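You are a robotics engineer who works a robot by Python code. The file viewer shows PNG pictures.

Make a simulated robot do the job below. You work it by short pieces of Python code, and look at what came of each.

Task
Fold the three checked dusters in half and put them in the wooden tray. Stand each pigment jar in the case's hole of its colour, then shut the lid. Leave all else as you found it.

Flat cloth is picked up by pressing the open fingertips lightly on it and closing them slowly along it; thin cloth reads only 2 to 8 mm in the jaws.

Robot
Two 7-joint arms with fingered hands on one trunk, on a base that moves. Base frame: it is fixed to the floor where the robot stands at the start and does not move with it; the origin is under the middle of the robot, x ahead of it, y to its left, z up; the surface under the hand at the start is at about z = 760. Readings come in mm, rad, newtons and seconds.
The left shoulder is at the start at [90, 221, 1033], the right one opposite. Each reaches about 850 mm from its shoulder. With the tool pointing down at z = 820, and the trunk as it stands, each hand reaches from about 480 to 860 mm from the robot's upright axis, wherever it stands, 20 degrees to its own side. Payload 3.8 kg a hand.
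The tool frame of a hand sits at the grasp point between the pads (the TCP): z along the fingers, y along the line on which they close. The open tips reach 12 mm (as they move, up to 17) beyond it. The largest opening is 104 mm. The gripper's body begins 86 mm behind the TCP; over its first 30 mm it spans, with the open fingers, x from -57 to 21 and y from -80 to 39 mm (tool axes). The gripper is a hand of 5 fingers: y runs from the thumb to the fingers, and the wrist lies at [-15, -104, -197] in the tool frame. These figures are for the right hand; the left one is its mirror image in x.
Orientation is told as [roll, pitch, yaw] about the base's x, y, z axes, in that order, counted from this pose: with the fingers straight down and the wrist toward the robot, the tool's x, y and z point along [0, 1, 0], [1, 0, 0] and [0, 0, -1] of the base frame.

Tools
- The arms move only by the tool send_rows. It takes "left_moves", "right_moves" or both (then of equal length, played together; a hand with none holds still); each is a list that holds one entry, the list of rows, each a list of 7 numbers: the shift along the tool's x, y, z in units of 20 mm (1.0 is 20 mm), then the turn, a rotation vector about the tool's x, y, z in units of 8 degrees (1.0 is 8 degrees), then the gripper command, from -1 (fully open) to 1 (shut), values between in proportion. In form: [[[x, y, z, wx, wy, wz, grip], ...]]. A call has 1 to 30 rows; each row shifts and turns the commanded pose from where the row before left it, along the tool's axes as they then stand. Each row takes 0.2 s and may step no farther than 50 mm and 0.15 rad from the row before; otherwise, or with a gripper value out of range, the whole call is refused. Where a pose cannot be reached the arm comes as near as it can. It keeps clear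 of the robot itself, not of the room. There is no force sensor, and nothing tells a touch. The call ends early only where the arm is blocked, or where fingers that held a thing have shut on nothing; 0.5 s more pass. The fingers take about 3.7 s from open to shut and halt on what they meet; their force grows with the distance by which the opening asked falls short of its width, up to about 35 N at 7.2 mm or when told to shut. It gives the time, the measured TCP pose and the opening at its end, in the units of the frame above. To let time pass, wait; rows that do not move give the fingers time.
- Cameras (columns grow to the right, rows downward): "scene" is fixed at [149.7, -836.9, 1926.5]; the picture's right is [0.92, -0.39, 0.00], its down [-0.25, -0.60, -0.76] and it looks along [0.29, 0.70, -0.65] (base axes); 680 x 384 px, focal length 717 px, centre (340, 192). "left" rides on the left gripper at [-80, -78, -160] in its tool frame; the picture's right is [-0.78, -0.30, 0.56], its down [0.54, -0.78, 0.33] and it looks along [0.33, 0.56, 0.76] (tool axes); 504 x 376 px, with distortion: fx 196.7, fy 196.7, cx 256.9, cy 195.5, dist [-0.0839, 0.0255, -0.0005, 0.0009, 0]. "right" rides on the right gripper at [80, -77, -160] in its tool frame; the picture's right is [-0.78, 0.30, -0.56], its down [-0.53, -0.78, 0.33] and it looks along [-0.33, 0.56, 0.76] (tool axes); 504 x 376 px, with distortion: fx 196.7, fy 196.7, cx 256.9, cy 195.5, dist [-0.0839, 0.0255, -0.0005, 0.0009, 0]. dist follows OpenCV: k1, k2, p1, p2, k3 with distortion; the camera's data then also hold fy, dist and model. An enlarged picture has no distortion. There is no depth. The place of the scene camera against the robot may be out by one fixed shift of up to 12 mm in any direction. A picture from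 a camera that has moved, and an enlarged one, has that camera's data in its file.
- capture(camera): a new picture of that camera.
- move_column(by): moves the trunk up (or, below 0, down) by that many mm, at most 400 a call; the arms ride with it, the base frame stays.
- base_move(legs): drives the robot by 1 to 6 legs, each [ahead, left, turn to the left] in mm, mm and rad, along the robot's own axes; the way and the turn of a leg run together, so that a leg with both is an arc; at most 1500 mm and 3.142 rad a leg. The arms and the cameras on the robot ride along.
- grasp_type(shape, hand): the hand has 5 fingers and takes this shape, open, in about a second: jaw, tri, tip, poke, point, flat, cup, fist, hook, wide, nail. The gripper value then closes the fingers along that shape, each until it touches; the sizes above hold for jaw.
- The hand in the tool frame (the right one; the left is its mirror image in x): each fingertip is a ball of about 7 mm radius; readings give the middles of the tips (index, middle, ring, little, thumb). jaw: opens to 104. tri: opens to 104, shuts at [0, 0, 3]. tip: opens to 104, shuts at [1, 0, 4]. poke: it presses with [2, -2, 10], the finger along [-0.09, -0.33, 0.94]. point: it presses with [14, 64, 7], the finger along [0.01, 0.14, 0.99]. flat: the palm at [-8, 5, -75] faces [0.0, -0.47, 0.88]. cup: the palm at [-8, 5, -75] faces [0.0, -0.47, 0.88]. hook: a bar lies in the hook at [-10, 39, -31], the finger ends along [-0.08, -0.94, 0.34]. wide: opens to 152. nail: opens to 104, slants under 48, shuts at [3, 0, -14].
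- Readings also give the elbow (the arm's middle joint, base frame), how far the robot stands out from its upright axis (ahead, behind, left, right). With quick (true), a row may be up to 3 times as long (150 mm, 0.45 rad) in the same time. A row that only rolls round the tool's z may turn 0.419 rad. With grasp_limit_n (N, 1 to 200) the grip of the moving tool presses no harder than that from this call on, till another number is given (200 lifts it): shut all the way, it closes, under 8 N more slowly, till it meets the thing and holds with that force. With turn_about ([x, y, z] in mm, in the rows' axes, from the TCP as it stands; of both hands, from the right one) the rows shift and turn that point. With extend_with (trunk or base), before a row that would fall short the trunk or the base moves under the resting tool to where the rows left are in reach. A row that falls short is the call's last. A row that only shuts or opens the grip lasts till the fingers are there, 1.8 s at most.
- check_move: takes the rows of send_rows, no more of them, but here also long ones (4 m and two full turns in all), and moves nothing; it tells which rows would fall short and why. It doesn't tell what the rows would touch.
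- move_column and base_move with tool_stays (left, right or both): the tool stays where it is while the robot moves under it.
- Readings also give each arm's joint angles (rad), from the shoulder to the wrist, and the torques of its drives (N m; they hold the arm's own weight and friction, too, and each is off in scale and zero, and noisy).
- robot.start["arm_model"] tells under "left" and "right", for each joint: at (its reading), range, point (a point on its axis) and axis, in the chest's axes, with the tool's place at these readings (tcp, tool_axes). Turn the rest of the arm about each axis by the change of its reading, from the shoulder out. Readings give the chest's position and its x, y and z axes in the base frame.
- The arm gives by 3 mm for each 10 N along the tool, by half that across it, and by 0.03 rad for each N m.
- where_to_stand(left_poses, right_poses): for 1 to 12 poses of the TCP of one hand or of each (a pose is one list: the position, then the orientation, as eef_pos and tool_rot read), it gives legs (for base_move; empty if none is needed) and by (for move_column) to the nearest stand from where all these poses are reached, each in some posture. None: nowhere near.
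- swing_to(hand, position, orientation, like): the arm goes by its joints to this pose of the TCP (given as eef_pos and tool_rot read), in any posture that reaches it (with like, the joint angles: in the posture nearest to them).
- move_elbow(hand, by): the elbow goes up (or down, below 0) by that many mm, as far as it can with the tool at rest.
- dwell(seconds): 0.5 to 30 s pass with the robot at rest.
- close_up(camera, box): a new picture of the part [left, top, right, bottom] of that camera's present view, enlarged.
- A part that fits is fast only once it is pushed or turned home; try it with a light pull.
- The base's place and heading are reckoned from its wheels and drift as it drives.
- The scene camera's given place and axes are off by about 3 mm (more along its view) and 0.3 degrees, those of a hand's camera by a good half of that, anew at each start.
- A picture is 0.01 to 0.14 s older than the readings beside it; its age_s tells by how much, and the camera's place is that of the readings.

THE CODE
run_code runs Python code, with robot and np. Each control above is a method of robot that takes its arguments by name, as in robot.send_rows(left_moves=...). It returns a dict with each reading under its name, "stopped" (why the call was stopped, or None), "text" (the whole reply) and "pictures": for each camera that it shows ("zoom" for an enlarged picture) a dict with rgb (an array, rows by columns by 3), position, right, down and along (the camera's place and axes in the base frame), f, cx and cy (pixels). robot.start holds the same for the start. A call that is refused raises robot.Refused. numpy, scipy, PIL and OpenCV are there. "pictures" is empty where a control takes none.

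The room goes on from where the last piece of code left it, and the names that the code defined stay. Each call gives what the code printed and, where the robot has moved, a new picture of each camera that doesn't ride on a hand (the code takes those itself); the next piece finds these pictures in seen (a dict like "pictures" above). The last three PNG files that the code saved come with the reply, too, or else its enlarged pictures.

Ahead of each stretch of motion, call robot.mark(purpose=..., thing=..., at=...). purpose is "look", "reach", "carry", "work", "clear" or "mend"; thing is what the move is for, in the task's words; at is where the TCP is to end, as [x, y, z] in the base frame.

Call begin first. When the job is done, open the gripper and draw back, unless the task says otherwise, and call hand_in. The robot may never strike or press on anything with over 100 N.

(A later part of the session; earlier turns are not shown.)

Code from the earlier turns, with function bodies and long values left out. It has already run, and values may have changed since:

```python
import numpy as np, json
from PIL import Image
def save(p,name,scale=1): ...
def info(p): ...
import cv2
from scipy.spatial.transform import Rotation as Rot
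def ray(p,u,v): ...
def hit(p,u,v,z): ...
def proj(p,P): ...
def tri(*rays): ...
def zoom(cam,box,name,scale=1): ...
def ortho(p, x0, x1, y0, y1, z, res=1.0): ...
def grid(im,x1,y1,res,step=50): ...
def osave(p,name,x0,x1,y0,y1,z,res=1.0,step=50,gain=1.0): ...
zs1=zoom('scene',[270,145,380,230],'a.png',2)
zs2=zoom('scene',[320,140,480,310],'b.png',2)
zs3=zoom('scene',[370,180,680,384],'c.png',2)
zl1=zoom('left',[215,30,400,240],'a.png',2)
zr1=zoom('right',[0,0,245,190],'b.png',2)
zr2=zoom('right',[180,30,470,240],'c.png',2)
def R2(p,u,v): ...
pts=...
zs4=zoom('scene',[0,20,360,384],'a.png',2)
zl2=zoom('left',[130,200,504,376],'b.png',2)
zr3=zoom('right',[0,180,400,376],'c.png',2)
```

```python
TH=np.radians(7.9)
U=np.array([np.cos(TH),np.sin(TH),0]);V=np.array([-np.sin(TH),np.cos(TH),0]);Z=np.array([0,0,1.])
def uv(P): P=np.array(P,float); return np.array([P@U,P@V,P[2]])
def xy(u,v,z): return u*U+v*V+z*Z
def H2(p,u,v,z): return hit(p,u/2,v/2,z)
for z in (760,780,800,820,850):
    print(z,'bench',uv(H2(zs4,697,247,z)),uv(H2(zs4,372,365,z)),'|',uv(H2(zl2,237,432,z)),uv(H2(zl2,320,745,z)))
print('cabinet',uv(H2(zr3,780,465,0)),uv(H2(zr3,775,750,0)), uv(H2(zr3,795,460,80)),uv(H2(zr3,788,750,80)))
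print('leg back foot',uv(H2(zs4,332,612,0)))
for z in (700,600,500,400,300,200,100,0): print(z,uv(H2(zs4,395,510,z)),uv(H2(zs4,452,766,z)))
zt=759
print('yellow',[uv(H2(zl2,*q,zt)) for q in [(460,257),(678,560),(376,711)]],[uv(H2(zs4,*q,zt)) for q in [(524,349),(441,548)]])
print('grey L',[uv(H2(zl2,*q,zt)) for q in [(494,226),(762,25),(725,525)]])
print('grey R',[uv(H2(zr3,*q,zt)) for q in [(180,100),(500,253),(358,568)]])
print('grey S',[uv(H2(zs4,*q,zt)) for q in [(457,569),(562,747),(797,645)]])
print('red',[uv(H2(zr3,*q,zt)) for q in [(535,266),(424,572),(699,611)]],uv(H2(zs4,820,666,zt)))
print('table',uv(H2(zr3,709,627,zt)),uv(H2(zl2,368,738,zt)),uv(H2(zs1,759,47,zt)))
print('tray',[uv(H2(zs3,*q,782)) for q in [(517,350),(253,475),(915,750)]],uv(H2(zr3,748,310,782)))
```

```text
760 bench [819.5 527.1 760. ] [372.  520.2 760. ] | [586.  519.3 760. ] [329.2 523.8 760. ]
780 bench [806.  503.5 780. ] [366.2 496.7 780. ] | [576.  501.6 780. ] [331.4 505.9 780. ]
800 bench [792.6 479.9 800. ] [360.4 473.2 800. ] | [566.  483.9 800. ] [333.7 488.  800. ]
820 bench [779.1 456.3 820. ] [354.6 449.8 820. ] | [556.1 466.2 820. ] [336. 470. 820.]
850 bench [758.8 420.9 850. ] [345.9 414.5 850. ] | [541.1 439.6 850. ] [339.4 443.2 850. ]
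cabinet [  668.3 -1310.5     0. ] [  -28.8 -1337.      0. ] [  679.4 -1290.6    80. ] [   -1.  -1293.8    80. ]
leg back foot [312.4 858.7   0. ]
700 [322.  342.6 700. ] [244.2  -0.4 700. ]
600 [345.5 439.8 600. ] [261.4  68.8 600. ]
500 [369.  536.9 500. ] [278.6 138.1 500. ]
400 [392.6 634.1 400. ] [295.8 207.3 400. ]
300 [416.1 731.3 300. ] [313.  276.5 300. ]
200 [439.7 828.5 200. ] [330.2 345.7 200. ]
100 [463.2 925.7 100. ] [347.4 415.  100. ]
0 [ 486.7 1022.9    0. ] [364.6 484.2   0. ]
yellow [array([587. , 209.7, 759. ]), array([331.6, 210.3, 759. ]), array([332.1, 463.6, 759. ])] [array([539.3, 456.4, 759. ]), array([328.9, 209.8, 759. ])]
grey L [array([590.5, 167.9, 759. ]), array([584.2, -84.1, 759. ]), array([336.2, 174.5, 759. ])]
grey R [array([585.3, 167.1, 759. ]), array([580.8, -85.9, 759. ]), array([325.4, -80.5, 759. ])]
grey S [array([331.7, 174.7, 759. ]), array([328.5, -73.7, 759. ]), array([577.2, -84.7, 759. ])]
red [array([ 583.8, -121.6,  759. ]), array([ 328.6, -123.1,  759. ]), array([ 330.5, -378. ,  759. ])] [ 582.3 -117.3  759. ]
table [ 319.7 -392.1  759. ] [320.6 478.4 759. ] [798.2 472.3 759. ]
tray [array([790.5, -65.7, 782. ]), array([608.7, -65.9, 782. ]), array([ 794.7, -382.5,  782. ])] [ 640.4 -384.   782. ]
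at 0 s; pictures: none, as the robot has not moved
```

```python
R0=np.array([[0,1,0],[1,0,0],[0,0,-1.]])
def Rof(rpy): return Rot.from_euler('xyz',rpy).as_matrix()@R0
def rpy(R): return Rot.from_matrix(R@R0.T).as_euler('xyz')
def Rz(a): return Rot.from_euler('z',a,degrees=True).as_matrix()
def Ry(a): return Rot.from_euler('y',a,degrees=True).as_matrix()
def Rx(a): return Rot.from_euler('x',a,degrees=True).as_matrix()
THd=7.9
def ori(yaw=0,tilt=0,roll=0,tilt2=0):
    # table axes; tilt>0: fingers point ahead (in the hand's own plane); tilt2: about the table's v axis afterwards
    return Rz(THd)@Ry(-tilt2)@Rz(yaw)@Ry(-tilt)@Rx(roll)@R0
last=robot.start
def pose(h,r=None):
    r=r or last
    return np.array(r[h+'_eef_pos'],float),Rof(r[h+'_tool_rot'])
def g_of(op): return float(np.clip(1-2*op/104.,-1,1))
def rows_between(poses,grips):
    out=[]
    for (p0,Ra),(p1,Rb),g in zip(poses[:-1],poses[1:],grips):
        out.append([*(Ra.T@(p1-p0)/20),*(Rot.from_matrix(Ra.T@Rb).as_rotvec()/np.radians(8)),g])
    return [[float(x) for x in r] for r in out]
def p6(p,R): return [float(x) for x in (*p,*rpy(R))]
def rel(p,R,stand):
    # pose as it would be if the robot, now at its present place, stood at stand=(u,v,heading deg from table)
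    bx,by,bh=last['robot x, y, heading']
    b=xy(stand[0],stand[1],0); A=Rz(np.degrees(bh)-(THd+stand[2]))
    return A@(p-b)+np.array([bx,by,0]),A@R
def chk(stand,L=None,Rr=None,g=0.0):
    kw={}
    if L: kw['left_moves']=[rows_between([pose('left')]+[rel(*q,stand) for q in L],[g]*len(L))]
    if Rr: kw['right_moves']=[rows_between([pose('right')]+[rel(*q,stand) for q in Rr],[g]*len(Rr))]
    r=robot.check_move(**kw); return r
def pair(u,v,z,half=85,yaw=18,tilt2=0,roll=0,rot=0):
    d=np.array([-np.sin(np.radians(rot)),np.cos(np.radians(rot))])*half
    return (xy(u+d[0],v+d[1],z),ori(-yaw+rot,0,-roll,tilt2)),(xy(u-d[0],v-d[1],z),ori(yaw+rot,0,roll,tilt2))
for half,yaw in [(85,18),(95,15),(100,10),(85,25)]:
  for ub in (-60,-120):
    seq=[pair(457,45,850,half,yaw),pair(457,45,770,half,yaw),pair(457,45,920,half,yaw)]
    r=chk((ub,45,0),[s[0] for s in seq],[s[1] for s in seq]); print(half,yaw,ub,r['text'][:700]);print()
```

```text
85 18 -60 every row is in reach
left fingertips at the last pose, as now bent (base frame): [[567.0, 67.0, 917.0], [573.0, 82.0, 916.0], [579.0, 97.0, 920.0], [581.0, 113.0, 939.0], [458.0, 108.0, 918.0]]
right fingertips at the last pose, as now bent (base frame): [[568.0, -56.0, 917.0], [574.0, -72.0, 916.0], [579.0, -88.0, 920.0], [582.0, -103.0, 939.0], [459.0, -98.0, 918.0]]

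85 18 -120 every row is in reach
left fingertips at the last pose, as now bent (base frame): [[627.0, 67.0, 917.0], [633.0, 83.0, 916.0], [639.0, 98.0, 920.0], [641.0, 114.0, 939.0], [518.0, 108.0, 918.0]]
right fingertips at the last pose, as now bent (base frame): [[628.0, -56.0, 917.0], [634.0, -72.0, 916.0], [639.0, -88.0, 920.0], [642.0, -103.0, 939.0], [519.0, -98.0, 918.0]]

95 15 -60 every row is in reach
left fingertips at the last pose, as now bent (base frame): [[568.0, 79.0, 917.0], [574.0, 96.0, 917.0], [579.0, 111.0, 921.0], [580.0, 127.0, 940.0], [457.0, 115.0, 919.0]]
right fingertips at the last pose, as now bent (base frame): [[569.0, -69.0, 917.0], [574.0, -85.0, 916.0], [579.0, -102.0, 920.0], [581.0, -117.0, 939.0], [458.0, -105.0, 918.0]]

95 15 -120 every row is in reach
left fingertips at the last pose, as now bent (base frame): [[628.0, 80.0, 917.0], [634.0, 96.0, 917.0], [639.0, 111.0, 921.0], [640.0, 127.0, 940.0], [517.0, 115.0, 919.0]]
right fingertips at the last pose, as now bent (base frame): [[629.0, -69.0, 917.0], [634.0, -85.0, 916.0], [639.0, -101.0, 920.0], [641.0, -116.0, 939.0], [518.0, -105.0, 918.0]]

100 10 -60 every row is in reach
left fingertips at the last pose, as now bent (base frame): [[570.0, 89.0, 917.0], [574.0, 106.0, 916.0], [578.0, 121.0, 920.0], [577.0, 138.0, 939.0], [456.0, 115.0, 918.0]]
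right fingertips at the last pose, as now bent (base frame): [[571.0, -79.0, 917.0], [575.0, -95.0, 916.0], [578.0, -112.0, 920.0], [578.0, -127.0, 939.0], [457.0, -105.0, 918.0]]

100 10 -120 every row is in reach
left fingertips at the last pose, as now bent (base frame): [[630.0, 89.0, 917.0], [634.0, 106.0, 916.0], [638.0, 122.0, 920.0], [637.0, 138.0, 939.0], [516.0, 115.0, 918.0]]
right fingertips at the last pose, as now bent (base frame): [[631.0, -79.0, 917.0], [635.0, -95.0, 916.0], [638.0, -112.0, 920.0], [638.0, -127.0, 939.0], [517.0, -105.0, 918.0]]

85 25 -60 every row is in reach
left fingertips at the last pose, as now bent (base frame): [[564.0, 60.0, 917.0], [572.0, 75.0, 916.0], [580.0, 89.0, 920.0], [584.0, 105.0, 939.0], [460.0, 115.0, 918.0]]
right fingertips at the last pose, as now bent (base frame): [[564.0, -50.0, 917.0], [573.0, -65.0, 916.0], [580.0, -80.0, 920.0], [584.0, -95.0, 939.0], [461.0, -105.0, 918.0]]

85 25 -120 every row is in reach
left fingertips at the last pose, as now bent (base frame): [[624.0, 60.0, 917.0], [632.0, 75.0, 916.0], [640.0, 90.0, 920.0], [644.0, 105.0, 939.0], [520.0, 115.0, 918.0]]
right fingertips at the last pose, as now bent (base frame): [[624.0, -50.0, 917.0], [633.0, -65.0, 916.0], [640.0, -80.0, 920.0], [644.0, -94.0, 939.0], [521.0, -105.0, 918.0]]
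at 0 s; pictures: scene
```

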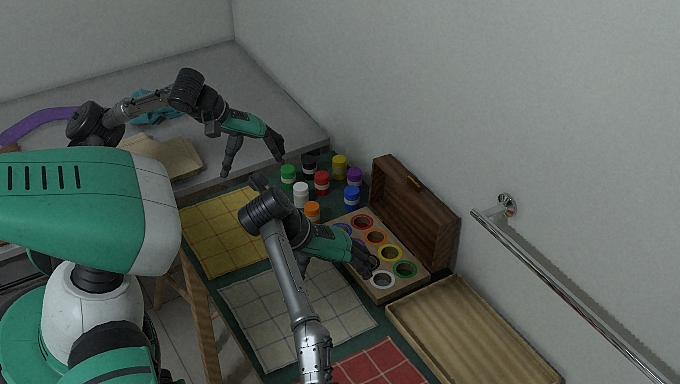

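```python
def short(r): return r['text'].split('left fingertips')[0].split('right fingertips')[0][:600]
for half,yaw in [(50,0),(85,0),(100,0),(85,10),(75,18)]:
    seq=[pair(457,45,850,half,yaw),pair(457,45,770,half,yaw)]
    r=chk((-60,45,0),[s[0] for s in seq],[s[1] for s in seq]); print(half,yaw,short(r))
for ub in (-40,-80,-120):
    seq=[pair(457,-249,850),pair(457,-249,770),pair(457,-249,920),pair(620,-225,940,tilt2=20),pair(760,-225,900,tilt2=40),pair(700,-225,820,tilt2=35),pair(645,-225,785,tilt2=30)]
    r=chk((ub,-235,0),[s[0] for s in seq],[s[1] for s in seq]); print(ub,short(r))
for st in [(-60,150,0),(-60,100,0),(-60,100,12),(-30,150,0)]:
    seq=[pair(459,336,850),pair(459,336,770),pair(459,336,920)]
    r=chk(st,[s[0] for s in seq],[s[1] for s in seq]); print(st,short(r))
```

```text
50 0 every row is in reach

85 0 every row is in reach

100 0 every row is in reach

85 10 every row is in reach

75 18 every row is in reach

-40 right hand would fall short: row 6, 7 (row 6: joint 5 at its end (1 is at the shoulder); short by 89.0 mm and 0.087 rad; another posture of the arm reaches the last pose; with extend_with the robot looks for a place from which the rows are in reach)

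-80 right hand would fall short: row 6, 7 (row 6: joint 5 at its end (1 is at the shoulder); short by 43.0 mm and 0.035 rad; another posture of the arm reaches the last pose; with extend_with the robot looks for a place from which the rows are in reach)

-120 every row is in reach

(-60, 150, 0) every row is in reach

(-60, 100, 0) every row is in reach

(-60, 100, 12) every row is in reach

(-30, 150, 0) every row is in reach
at 0 s; pictures: scene
```

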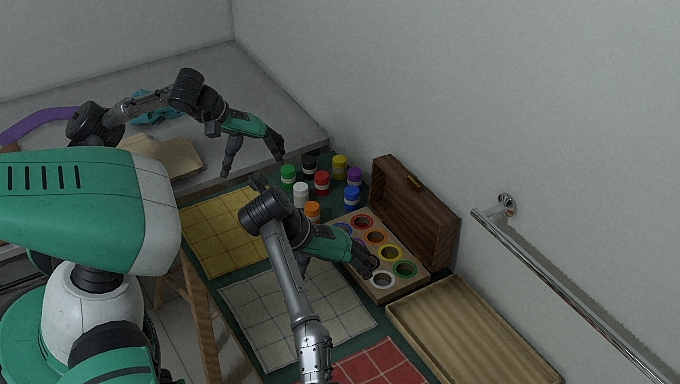

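```python
zh=zoom('scene',[170,60,300,185],'a.png',2)
def mark(p,name,pts,scale=2):
    im=np.array(Image.fromarray(np.asarray(p['rgb']).astype(np.uint8)).resize((p['rgb'].shape[1]*scale,p['rgb'].shape[0]*scale),Image.LANCZOS))
    im=np.clip(im*1.4,0,255).astype(np.uint8)
    for P,lab in pts:
        q=proj(p,P)*scale; cv2.circle(im,(int(q[0]),int(q[1])),3,(255,0,0),-1); cv2.putText(im,lab,(int(q[0])+4,int(q[1])),0,0.4,(255,255,0),1)
    Image.fromarray(im).save(name)
p,R=pose('left'); pts=[(p+R@np.array(t),'') for t in last['left_fingertips']]
pts+=[(p+R@np.array(t),str(t)) for t in [(-80,-78,-160),(15,-104,-197),(0,45,-80),(0,0,-135),(0,-40,-175),(0,0,0),(-105,-78,-160)]]
mark(zh,'a.png',pts)
zc=zoom('right',[20,130,210,330],'b.png',2)
print(last['left_eef_pos'])
```

```text
[429.3, 279.2, 1019.5]
at 0 s; pictures: a.png, b.png
```

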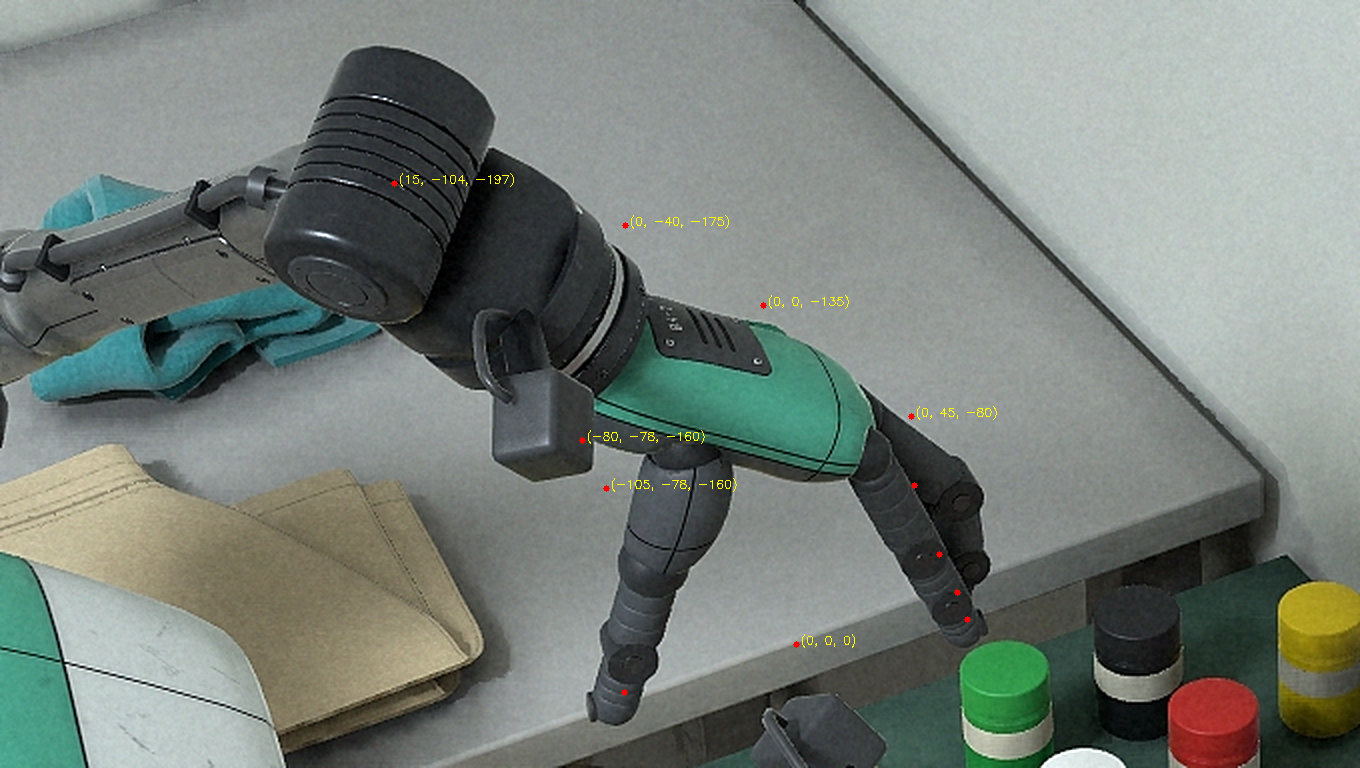

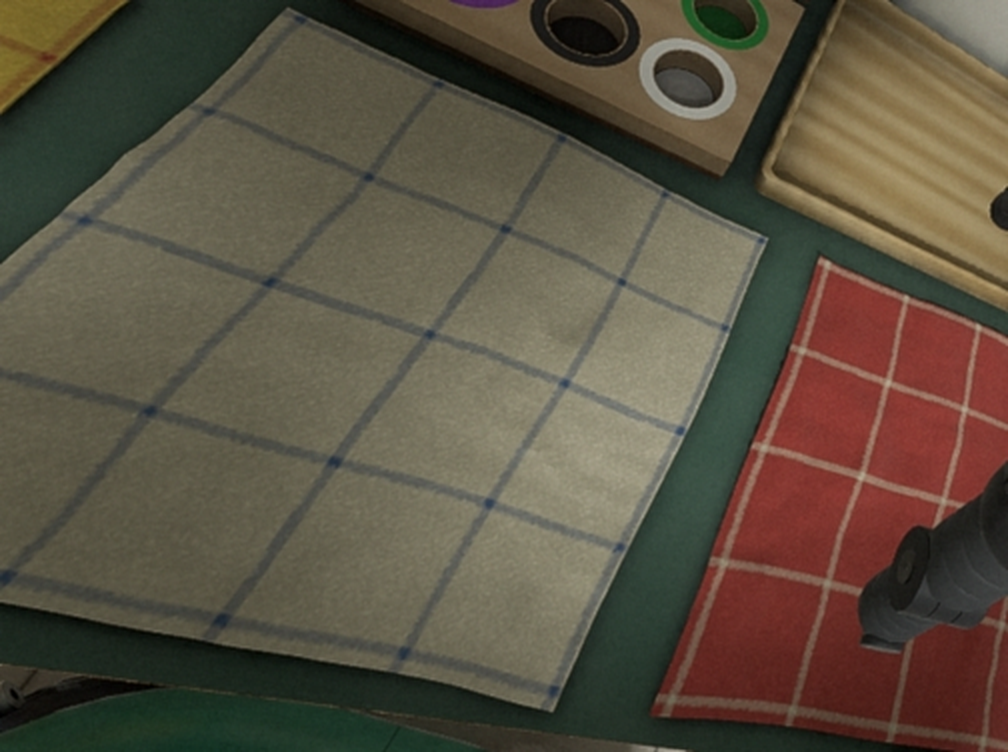

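```python
from scipy.interpolate import PchipInterpolator
a=[(85,220),(270,282),(430,334),(565,383),(681,431)]; b=[(593,338),(665,288),(745,237),(835,181),(938,122)]
for q,w in zip(a,b):
    P,e=tri(R2(zc,*q),R2(zl2,*w)); print(uv(P),np.array(e),uv(H2(zc,*q,760)),uv(H2(zl2,*w,760)))
def profile(n,ramp=0.3,r0=True,r1=True):
    t=(np.arange(400)+.5)/400; w=np.ones(400)
    if r0: w*=np.where(t<ramp,np.sin(np.pi/2*t/ramp),1)
    if r1: w*=np.where(t>1-ramp,np.sin(np.pi/2*(1-t)/ramp),1)
    c=np.concatenate([[0],np.cumsum(w)]);c/=c[-1]
    return np.interp(np.linspace(0,1,n+1),np.linspace(0,1,401),c)
def plan(ways,step=35,rstep=6.5,n=None,ramp=0.3,wts=None,nmin=2):
    # ways: {hand:[(p,R,opening),...]} first entry = start. returns {hand:[(p,R,op)]}
    m=len(next(iter(ways.values()))); ds=[]
    for i in range(m-1):
        d=1e-3
        for w in ways.values():
            d=max(d,np.linalg.norm(w[i+1][0]-w[i][0])/step,np.degrees(Rot.from_matrix(w[i][1].T@w[i+1][1]).magnitude())/rstep)
        ds.append(d*(wts[i] if wts else 1))
    s=np.concatenate([[0],np.cumsum(ds)])
    N=n or max(nmin,int(np.ceil(s[-1]/(1-ramp*0.73))))
    while True:
        ss=profile(N,ramp)*s[-1]; out={};ok=True
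        for h,w in ways.items():
            P=PchipInterpolator(s,np.array([q[0] for q in w]))(ss) if m>2 else np.array([w[0][0]+(w[1][0]-w[0][0])*x/s[-1] for x in ss])
            rv=np.array([Rot.from_matrix(q[1]@w[0][1].T).as_rotvec() for q in w])
            RV=PchipInterpolator(s,rv)(ss)
            O=np.interp(ss,s,[q[2] for q in w])
            out[h]=[(P[i],Rot.from_rotvec(RV[i]).as_matrix()@w[0][1],O[i]) for i in range(N+1)]
            for i in range(N):
                if np.linalg.norm(P[i+1]-P[i])>48 or Rot.from_matrix(out[h][i][1].T@out[h][i+1][1]).magnitude()>0.145: ok=False
        if ok: return out
        N+=1
def torows(seq): return rows_between([(q[0],q[1]) for q in seq],[g_of(q[2]) for q in seq[1:]])
HALF,YAW=92,15
def pr(u,v,z,t=0,op=0,rot=0,half=None):
    l,r=pair(u,v,z,half or HALF,YAW,t,0,rot); return (*l,op),(*r,op)
def chkseq(stand,seq):
    return short(chk(stand,[s[0][:2] for s in seq],[s[1][:2] for s in seq]))
for st in [(-60,-90,0),(-90,-90,0),(-120,-90,0),(-90,-110,0)]:
    seq=[pr(457,45,850),pr(457,45,770),pr(457,45,850),pr(470,30,920),pr(520,-60,925,8),pr(600,-170,925,15),pr(690,-225,920,22),pr(765,-225,890,30),pr(735,-225,860,28),pr(700,-225,825,25),pr(655,-225,785,20),pr(620,-230,830,15),pr(520,-245,840,5),pr(456,-249,800),pr(456,-249,770),pr(456,-249,920)]
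    print(st,chkseq(st,seq))
```

```text
[463.4 163.8 757.5] [2.3 2.3] [460.6 162.4 760. ] [465.2 163.8 760. ]
[463.3 101.9 759.9] [3. 3.] [460.2 101.5 760. ] [466.3 102.  760. ]
[463.3  40.6 757.1] [2.2 2.2] [460.5  40.  760. ] [465.   41.3 760. ]
[461.5 -21.4 755.9] [2.2 2.2] [458.5 -21.5 760. ] [462.9 -19.8 760. ]
[457.5 -84.3 751.9] [2.4 2.4] [453.5 -83.1 760. ] [458.4 -80.  760. ]
(-60, -90, 0) every row is in reach

(-90, -90, 0) every row is in reach

(-120, -90, 0) left hand would fall short: row 8 (row 8: the arm is stretched; short by 35.0 mm and 0.052 rad; the last pose is in reach with the trunk moved by -50.0 mm; with extend_with the robot looks for a place from which the rows are in reach)
right hand would fall short: row 8 (row 8: joint 7 at its end (1 is at the shoulder); short by 16.0 mm and 0.017 rad; another posture of the arm reaches the last pose; with extend_with the robot looks for a place from which the rows are in reach)

(-90, -110, 0) every row is in reach
at 0 s; pictures: scene
```

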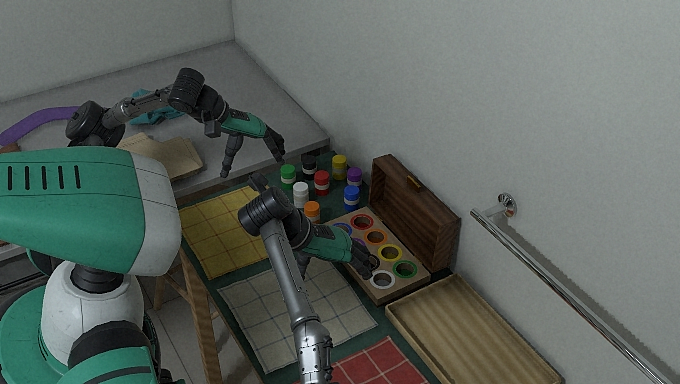

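```python
cmd={h:(*pose(h),104.) for h in ('left','right')}
def upd(r):
    global last
    last=r
    if r.get('stopped'): print('STOPPED',r['stopped'])
def resync():
    for h in ('left','right'): cmd[h]=(*pose(h),cmd[h][2])
def leg_to(u,v,hd=0,off=(0,0)):
    bx,by,bh=last['robot x, y, heading']; d=xy(u,v,0)[:2]+np.array(off)-np.array([bx,by]); th=np.radians(THd+hd)-bh
    d=np.array([[np.cos(bh),np.sin(bh)],[-np.sin(bh),np.cos(bh)]])@d
    if abs(th)>1e-4:
        Vm=np.array([[np.sin(th),-(1-np.cos(th))],[1-np.cos(th),np.sin(th)]])/th; d=np.linalg.solve(Vm,d)
    return [float(d[0]),float(d[1]),float(th)]
def report(hs=('left','right'),tips=False):
    for h in hs:
        p,R=pose(h); e=Rot.from_matrix(cmd[h][1].T@R).as_rotvec()
        print(h,'uv',uv(p),'err',uv(p)-uv(cmd[h][0]),'rot err deg',np.degrees(e),'open',last[h+'_opening'],'q',np.round(last[h+'_joint angles'],2).tolist())
        if tips: print('   tips',last[h+'_fingertips'],'\n   tq',last[h+'_joint torques'])
def send(seqs,check=True,**kw):
    n=len(next(iter(seqs.values())))-1
    rows={h:torows(s) for h,s in seqs.items()}
    k=int(np.ceil(n/30)); cuts=[round(i*n/k) for i in range(k+1)]
    for a,b in zip(cuts[:-1],cuts[1:]):
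        args={h+'_moves':[rows[h][a:b]] for h in rows}
        if check:
            t=robot.check_move(**args)['text']
            if 'every row is in reach' not in t: print('NOT SENT',t[:700]); return False
        r=robot.send_rows(**args,**kw); upd(r)
        for h in seqs: cmd[h]=seqs[h][b]
        if r.get('stopped'): print(r['text'][:600]); return False
    return True
def go(left=None,right=None,check=True,kw={},**k):
    ways={}
    if left: ways['left']=[cmd['left']]+left
    if right: ways['right']=[cmd['right']]+right
    s=plan(ways,**k); ok=send(s,check,**kw); print('rows',len(next(iter(s.values())))-1,'t',last['time_s']); return ok
def go2(seq,**k): return go([s[0] for s in seq],[s[1] for s in seq],**k)
def fl(p): return [round(float(x),1) for x in p]
robot.mark(purpose='reach',thing='grey checked duster',at=fl(pr(461,41,770)[1][0]))
r=robot.base_move(legs=[leg_to(-70,-100)]); upd(r); resync(); print(r['text'])
pl1=robot.capture(camera='left')['pictures']['left']; pr1=robot.capture(camera='right')['pictures']['right']
def tortho(p,name,u0,u1,v0,v1,z,res=1.0,step=50,gain=1.3):
    q=dict(p); A=Rz(-THd)
    for k in ('position','right','down','along'): q[k]=A@np.array(p[k])
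    im=np.clip(ortho(q,u0,u1,v0,v1,z,res).astype(float)*gain,0,255).astype(np.uint8)
    if name: Image.fromarray(grid(im,u1,v1,res,step)).save(name)
    return im
tortho(pl1,'a.png',300,820,-420,500,760,0.75); tortho(pr1,'b.png',300,820,-420,500,760,0.75)
```

```text
time_s: 1.8
left_eef_pos: [333.2, 224.1, 1020.3]
left_tool_rot: [0.009, 0.0, 0.143]
left_opening: 103.6
left_shape: jaw
left_fingertips: [[-6.1, 57.6, 2.7], [10.5, 59.6, 4.2], [27.4, 59.5, -0.1], [43.1, 57.1, -19.1], [0.8, -58.8, 1.9]]
left_joint angles: [1.484, 1.419, -0.494, 2.309, 1.51, -1.712, 0.812]
left_joint torques: [4.91, 1.99, 5.48, -0.84, -0.48, 0.46, -0.02]
left_elbow: [30.0, 414.0, 1036.0]
right_eef_pos: [407.0, -99.9, 1011.4]
right_tool_rot: [0.003, 0.0, 0.141]
right_opening: 103.6
right_shape: jaw
right_fingertips: [[5.9, 58.3, 3.0], [-11.2, 58.9, 3.9], [-28.5, 59.1, -0.5], [-42.8, 57.1, -19.8], [-0.8, -58.3, 2.1]]
right_joint angles: [2.224, 0.688, -1.354, 2.135, -1.733, 1.71, -1.731]
right_joint torques: [10.66, 0.35, 7.02, -4.42, -0.84, -0.29, -0.08]
right_elbow: [311.0, -448.0, 1127.0]
trunk travel left (down, up): [-126.0, 331.0]
robot x, y, heading: [-55.8, -107.8, 0.139]
stands out: [540.0, 370.0, 580.0, 440.0]
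chest position: [-2.8, -103.9, 1044.0]
chest axes: [[0.9509, 0.1304, -0.2808], [-0.1356, 0.9908, 0.0009], [0.2783, 0.0373, 0.9598]]
at 2 s; pictures: scene, a.png, b.png
```

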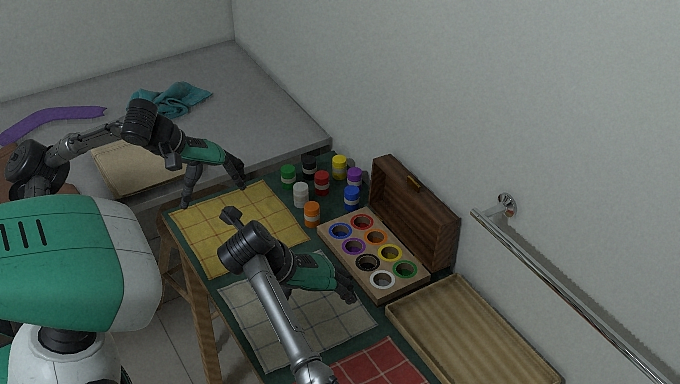

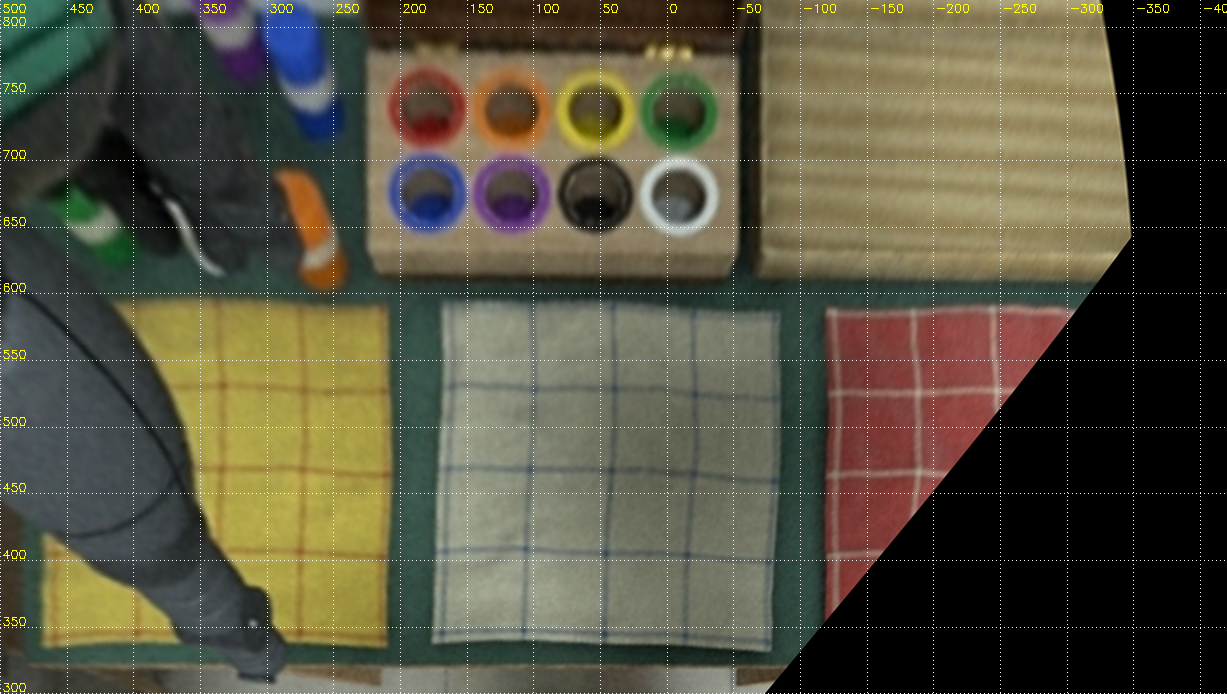

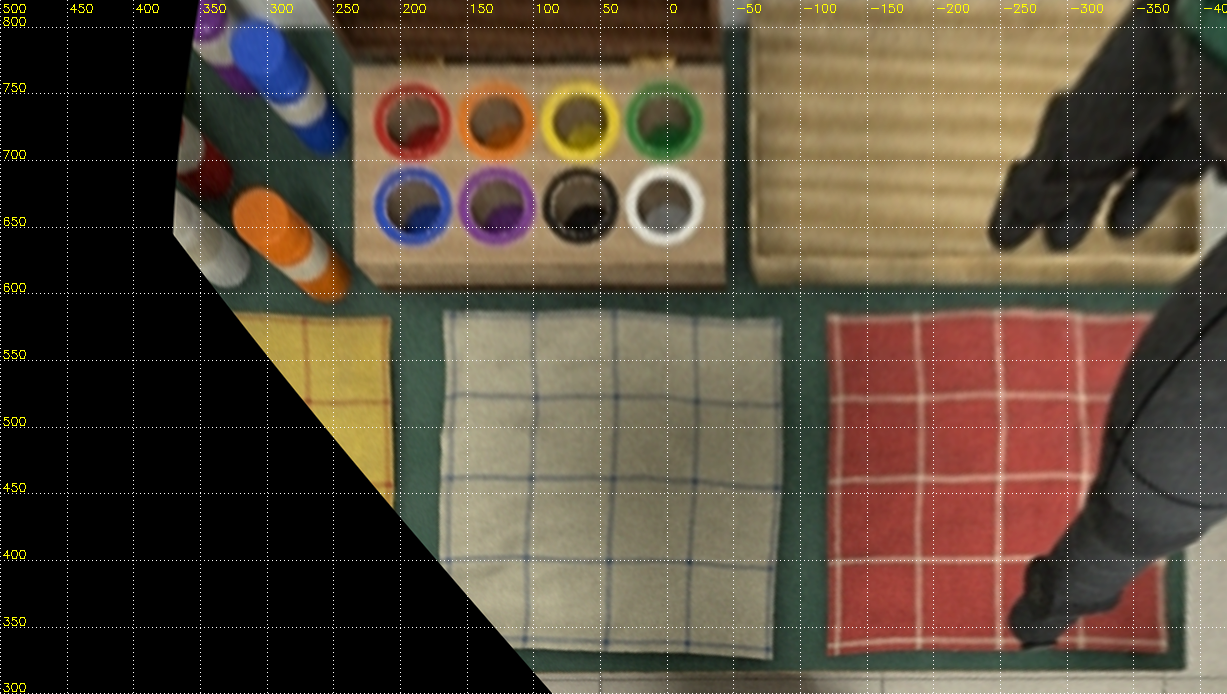

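```python
OL=ori(-YAW-1.5); OR=ori(YAW-1.5)
ok=go(left=[(xy(455,139,880),OL,62),(xy(466,136,795),OL,50)],right=[(xy(450,-62,880),OR,62),(xy(457,-48,795),OR,50)],step=30)
report(tips=True); print(last['trunk travel left (down, up)'],last['chest position'])
pl2=robot.capture(camera='left')['pictures']['left']; pr2=robot.capture(camera='right')['pictures']['right']
save(pl2,'l.png',2);save(pr2,'r.png',2)
a=tortho(pl2,None,300,650,-130,220,760,0.5); b=tortho(pr2,None,300,650,-130,220,760,0.5)
Image.fromarray(np.hstack([grid(a,650,220,.5),grid(b,650,220,.5)])).save('o.png')
```

```text
rows 12 t 5.3
left uv [466.2 136.  795.3] err [0.2 0.  0.3] rot err deg [-0. -0. -0.] open 49.6 q [1.06, 1.24, -0.83, 2.12, 1.04, -1.11, 0.55]
   tips [[-6.5, 31.9, 4.2], [11.0, 32.0, 3.6], [27.3, 32.5, 1.2], [42.0, 34.9, -12.6], [-0.8, -32.9, 2.8]] 
   tq [7.54, 5.04, 8.01, 2.55, -0.23, 0.64, -0.12]
right uv [457.6 -46.9 794.6] err [ 0.6  1.1 -0.4] rot err deg [ 0.1  0.2 -0. ] open 50.0 q [1.86, 0.39, -1.69, 1.88, -2.24, 1.28, -1.76]
   tips [[5.9, 32.0, 3.8], [-11.7, 32.2, 4.3], [-27.4, 33.3, 0.3], [-41.7, 33.6, -12.5], [-0.1, -33.4, 3.6]] 
   tq [13.89, 0.4, 8.59, -1.3, -0.73, -0.19, -0.09]
[-126.0, 331.0] [-2.6, -103.1, 1044.4]
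at 5 s; pictures: scene, l.png, r.png, o.png
```

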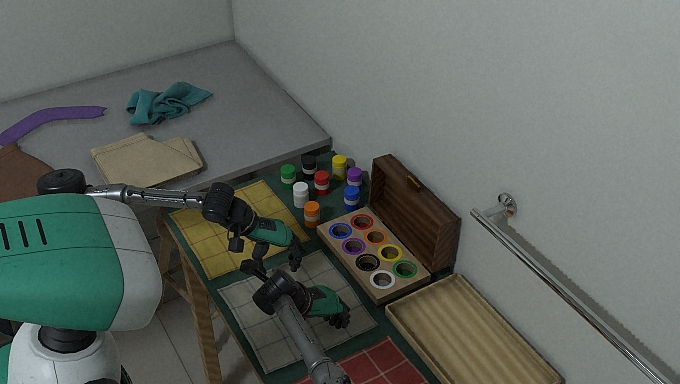

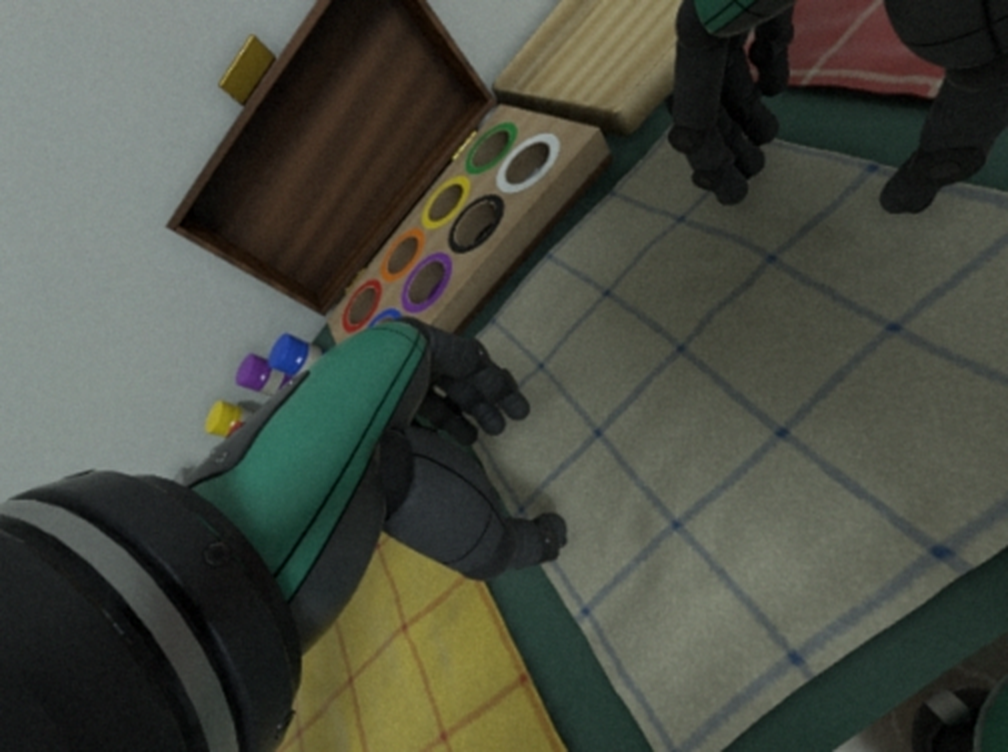

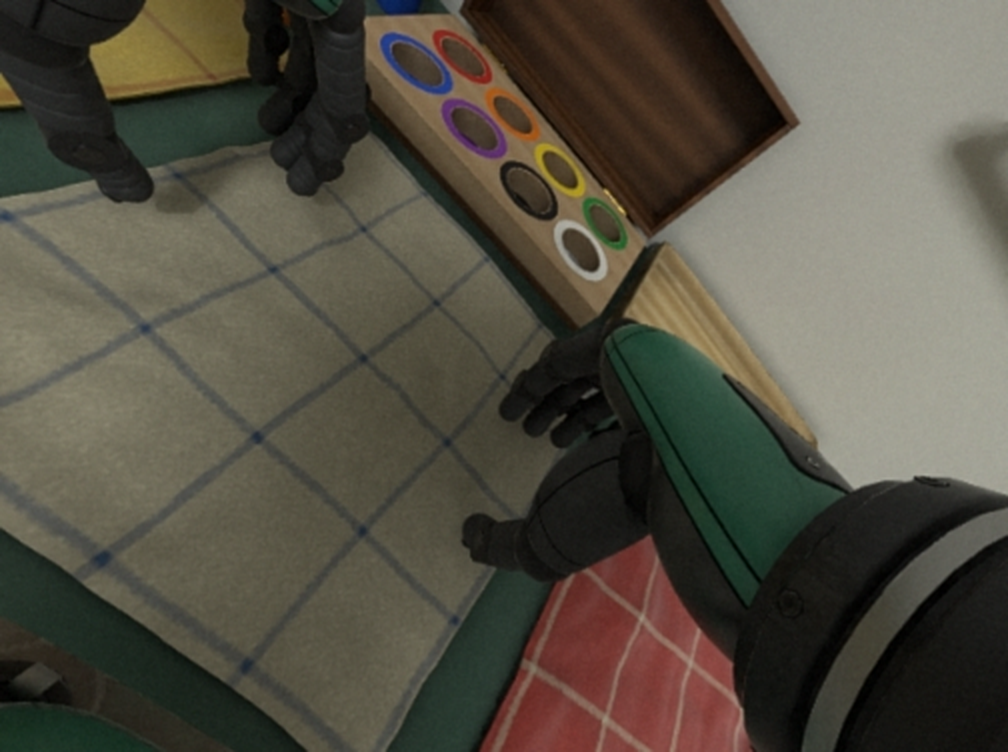

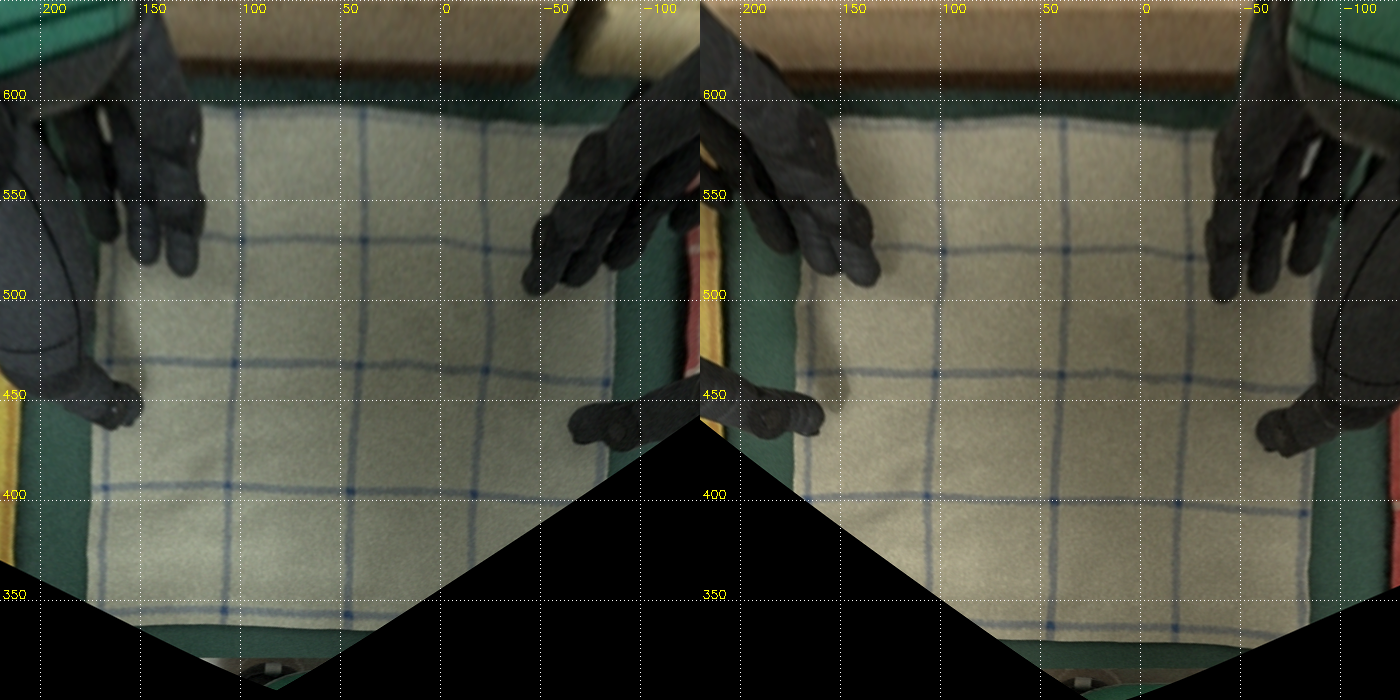

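```python
def feat_match(pa,pb,u,v,z=760,w=16,s=10,res=0.5,ch=0):
    A=tortho(pa,None,u-w,u+w,v-w,v+w,z,res,gain=1).astype(np.float32)[...,ch]; B=tortho(pb,None,u-w-s,u+w+s,v-w-s,v+w+s,z,res,gain=1).astype(np.float32)[...,ch]
    f=lambda I: cv2.GaussianBlur(I,(0,0),3)-cv2.GaussianBlur(I,(0,0),12)
    m=cv2.matchTemplate(f(B),f(A),cv2.TM_CCOEFF_NORMED); i,j=np.unravel_index(m.argmax(),m.shape)
    def sub(a,b,c): return 0.5*(a-c)/(a-2*b+c)
    di=sub(*m[i-1:i+2,j]) if 0<i<m.shape[0]-1 else 0; dj=sub(*m[i,j-1:j+2]) if 0<j<m.shape[1]-1 else 0
    ub=u+s-(i+di)*res; vb=v+s-(j+dj)*res
    oa=np.array(pa['position']);ob=np.array(pb['position']); da=xy(u,v,z)-oa; db=xy(ub,vb,z)-ob
    P,e=tri((oa,da/np.linalg.norm(da)),(ob,db/np.linalg.norm(db)))
    return uv(P),e[0],m.max(),(ub-u,vb-v)
for nm,pa,pb in (('L',pl2,pl1),('R',pr2,pr1),('LR',pl2,pr2)):
    for u,v in [(530,100),(529,39),(468,103),(466,41),(464,-23),(406,106),(403,45),(402,-17)]:
        P,e,m,d=feat_match(pa,pb,u,v); print(nm,P,round(e,1),round(float(m),2),np.array(d))
print(uv(pl2['position']),uv(pl1['position']),uv(pr2['position']),uv(pr1['position']))
```

```text
L [524.6  99.7 766.4] 0.3 0.93 [-1.8  0. ]
L [523.7  40.8 766.8] 0.4 0.95 [-1.3  1.3]
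L [467.1 102.9 761.7] 0.1 0.96 [-0.3 -0.1]
L [462.3  42.9 768.3] 0.3 0.96 [0.1 1. ]
L [459.4 -17.6 770.1] 0.2 0.96 [0.  2.6]
L [404.7 105.2 768. ] 0.2 0.97 [ 1.2 -0.5]
L [401.6  46.6 768.2] 0.1 0.96 [0.9 0.7]
L [400.9 -13.7 766.6] 0.0 0.97 [0.8 1.6]
R [522.5  96.  768.8] 0.1 0.96 [-2.9 -0.3]
R [522.8  38.  767.3] 0.0 0.97 [-2.4  1. ]
R [462.   97.7 771.2] 0.1 0.98 [-1.8 -0.6]
R [461.9  39.8 767.7] 0.1 0.98 [-1.3  0.9]
R [459.2 -21.3 769.3] 0.0 0.96 [-1.4  3. ]
R [401.7  96.8 778.8] 0.2 0.98 [-0.2 -1. ]
R [402.3  44.5 763.1] 0.1 0.98 [-0.2  0.4]
R [400.8 -16.1 766.3] 0.0 0.98 [0.2 1.9]
LR [527.4 100.  759.9] 2.1 0.96 [-5.5 -0.6]
LR [528.9  38.7 757.1] 1.9 0.97 [-4.9 -0.8]
LR [465.4 103.  760. ] 2.3 0.98 [-5.2 -0.4]
LR [465.3  40.6 756.6] 2.1 0.97 [-4.7 -1. ]
LR [464.5 -25.3 754.7] 1.9 0.96 [-4.3 -1.1]
LR [403.2 105.9 761.3] 2.5 0.99 [-5.1  0.3]
LR [401.5  44.1 754.1] 2.4 0.99 [-5.  -1.9]
LR [400.9 -20.5 752.4] 2.3 0.99 [-4.7 -2.2]
[370.   81.7 956.1] [ 284.3   94.8 1180.5] [363.1  11.9 954.3] [ 310.8  -75.6 1171.1]
at 5 s; pictures: none, as the robot has not moved
```

```python
def tz(h): return [t[2] for t in last[h+'_fingertips']]
def st(h):
    p,R=pose(h); print(h,'cmd z %.1f'%cmd[h][0][2],'err',uv(p)-uv(cmd[h][0]),'tipz',tz(h),'open',last[h+'_opening'],'tq',last[h+'_joint torques'])
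go(left=[(xy(467,136,779),OL,50)],right=[(xy(458,-48,779),OR,50)],n=3); st('left');st('right')
go(left=[(xy(467,136,775),OL,50)],right=[(xy(458,-48,775),OR,50)],n=1); st('left');st('right')
```

```text
rows 3 t 6.4
left cmd z 779.0 err [0.1 0.8 0.5] tipz [4.2, 3.6, 1.2, -12.6, 2.8] open 49.6 tq [7.41, 5.33, 7.85, 3.11, -0.23, 0.62, -0.07]
right cmd z 779.0 err [ 0.6  1.3 -0.8] tipz [3.8, 4.3, 0.3, -12.5, 3.6] open 50.0 tq [13.83, -0.1, 9.35, -1.0, -0.81, -0.18, -0.09]
rows 1 t 7.0
left cmd z 775.0 err [-0.  -0.2  1. ] tipz [4.2, 3.6, 1.2, -12.6, 2.8] open 49.6 tq [6.76, 4.55, 7.7, 2.64, -0.32, 0.69, -0.07]
right cmd z 775.0 err [ 0.8  1.  -0.6] tipz [3.8, 4.3, 0.3, -12.5, 3.6] open 50.0 tq [13.38, -0.1, 8.75, -1.35, -0.69, -0.1, -0.19]
at 7 s; pictures: scene
```

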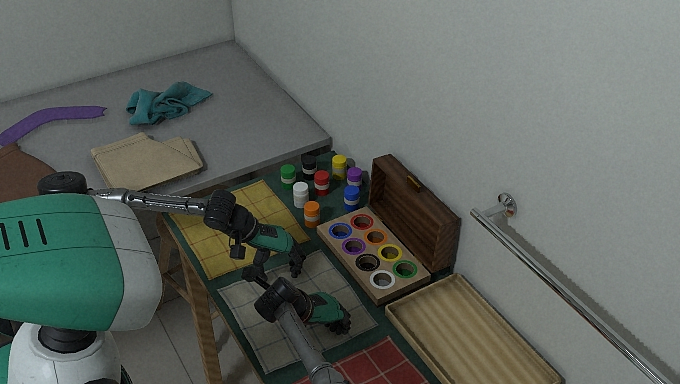

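```python
go(left=[(xy(467,136,771),OL,50)],right=[(xy(458,-48,771.5),OR,50)],n=1,nmin=1); st('left');st('right')
print(last['left_fingertips'],last['right_fingertips'])
za=zoom('left',[220,60,490,300],'a.png',2); zb=zoom('right',[20,60,290,300],'b.png',2)
```

```text
rows 1 t 7.6
left cmd z 771.0 err [ 0.1 -0.3  2.2] tipz [4.2, 3.6, 1.2, -12.6, 2.8] open 49.2 tq [6.63, 4.43, 6.79, 2.69, -0.13, 0.29, -0.1]
right cmd z 771.5 err [1.  1.  2.4] tipz [3.8, 4.3, 0.3, -12.5, 3.6] open 50.0 tq [11.09, -0.43, 6.49, -1.31, -0.24, -0.18, -0.17]
[[-6.5, 31.9, 4.2], [11.0, 32.0, 3.6], [27.3, 32.5, 1.2], [42.0, 34.9, -12.6], [-0.8, -32.9, 2.8]] [[5.9, 32.0, 3.8], [-11.7, 32.2, 4.3], [-27.4, 33.3, 0.3], [-41.7, 33.6, -12.5], [-0.1, -33.4, 3.6]]
at 8 s; pictures: scene, a.png, b.png
```

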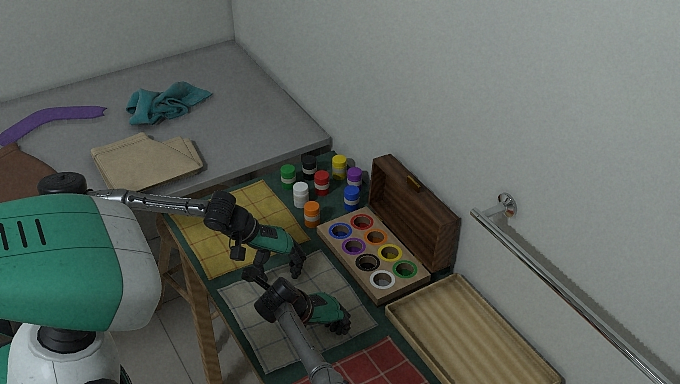

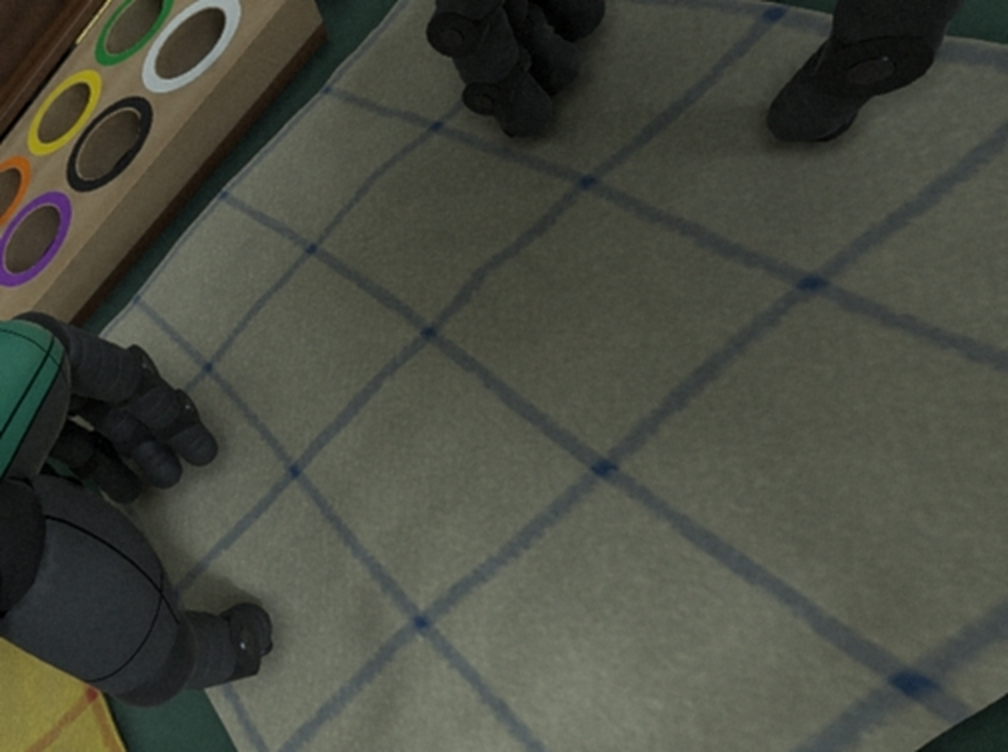

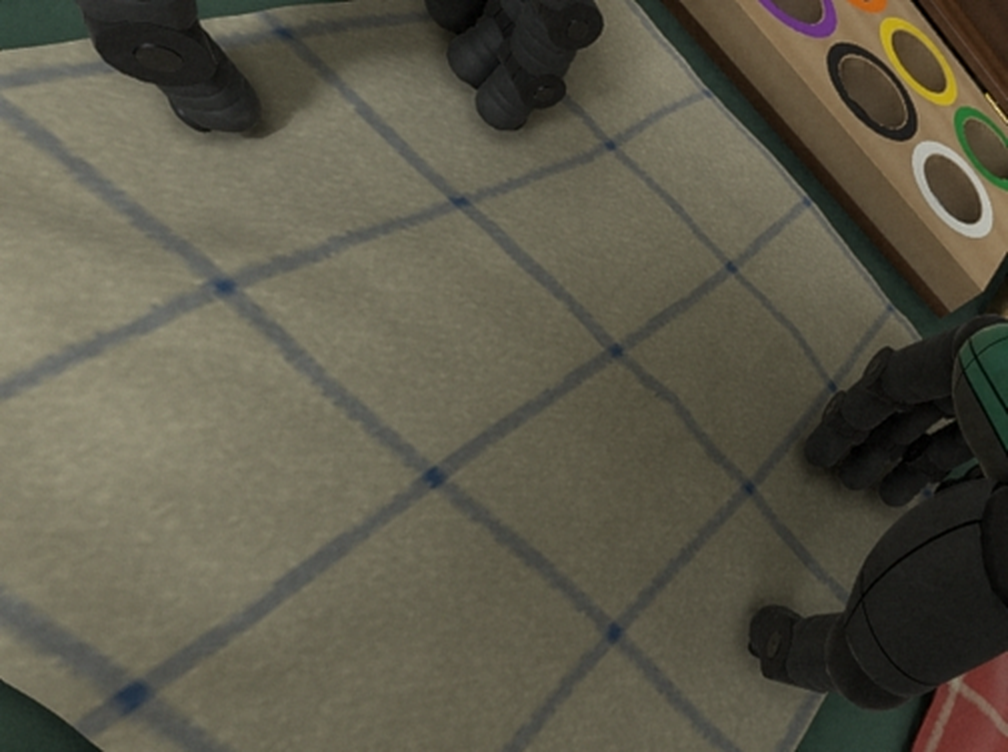

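```python
robot.mark(purpose='work',thing='grey checked duster',at=fl(xy(458,-48,771)))
OL2=ori(-YAW-1.5,1.2); OR2=ori(YAW-1.5,0.5)
pL=xy(467,136,769.7);pR=xy(458,-48,771.2)
ops=[50,46,42,38,34,30,26,22]
send({'left':[cmd['left']]+[(pL,OL2,o) for o in ops],'right':[cmd['right']]+[(pR,OR2,o) for o in ops]}); st('left');st('right')
za=zoom('left',[220,60,490,300],'a.png',2); zb=zoom('right',[20,60,290,300],'b.png',2)
pl3=robot.capture(camera='left')['pictures']['left']; pr3=robot.capture(camera='right')['pictures']['right']
def two(pa,pb,name,u0,u1,v0,v1,z,res=.5):
    a=tortho(pa,None,u0,u1,v0,v1,z,res); b=tortho(pb,None,u0,u1,v0,v1,z,res)
    Image.fromarray(np.hstack([grid(a,u1,v1,res),grid(b,u1,v1,res)])).save(name)
two(pl3,pr3,'o.png',300,650,-130,220,763)
```

```text
STOPPED stopped in row 3 (right hand): the held thing left the tool; the commanded pose is now the measured one
time_s: 9.2
left_eef_pos: [446.4, 198.4, 774.2]
left_tool_rot: [-0.004, -0.021, -0.148]
left_opening: 44.8
left_shape: jaw
left_fingertips: [[-6.5, 27.6, 4.6], [11.0, 28.0, 3.7], [27.3, 29.0, 0.5], [42.1, 31.3, -12.1], [-0.8, -32.9, 2.8]]
left_joint angles: [1.011, 1.243, -0.841, 2.11, 0.979, -1.037, 0.567]
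left_joint torques: [5.47, 6.17, 6.14, 3.01, -0.13, 0.17, -0.14]
left_elbow: [58.9, 399.9, 960.0]
right_eef_pos: [462.5, 17.6, 774.2]
right_tool_rot: [0.002, -0.012, 0.374]
right_opening: 44.8
right_shape: jaw
right_fingertips: [[6.1, 30.8, 4.3], [-10.8, 27.7, 3.8], [-27.6, 29.8, 0.4], [-42
left cmd z 769.7 err [ 2.4 -0.8  4.5] tipz [4.6, 3.7, 0.5, -12.1, 2.8] open 44.8 tq [5.47, 6.17, 6.14, 3.01, -0.13, 0.17, -0.14]
right cmd z 771.2 err [2.5 1.9 3. ] tipz [4.3, 3.8, 0.4, -12.1, 2.5] open 44.8 tq [12.38, 0.35, 7.19, -0.99, -0.1, 0.13, -0.2]
at 9 s; pictures: scene, a.png, b.png, o.png
```

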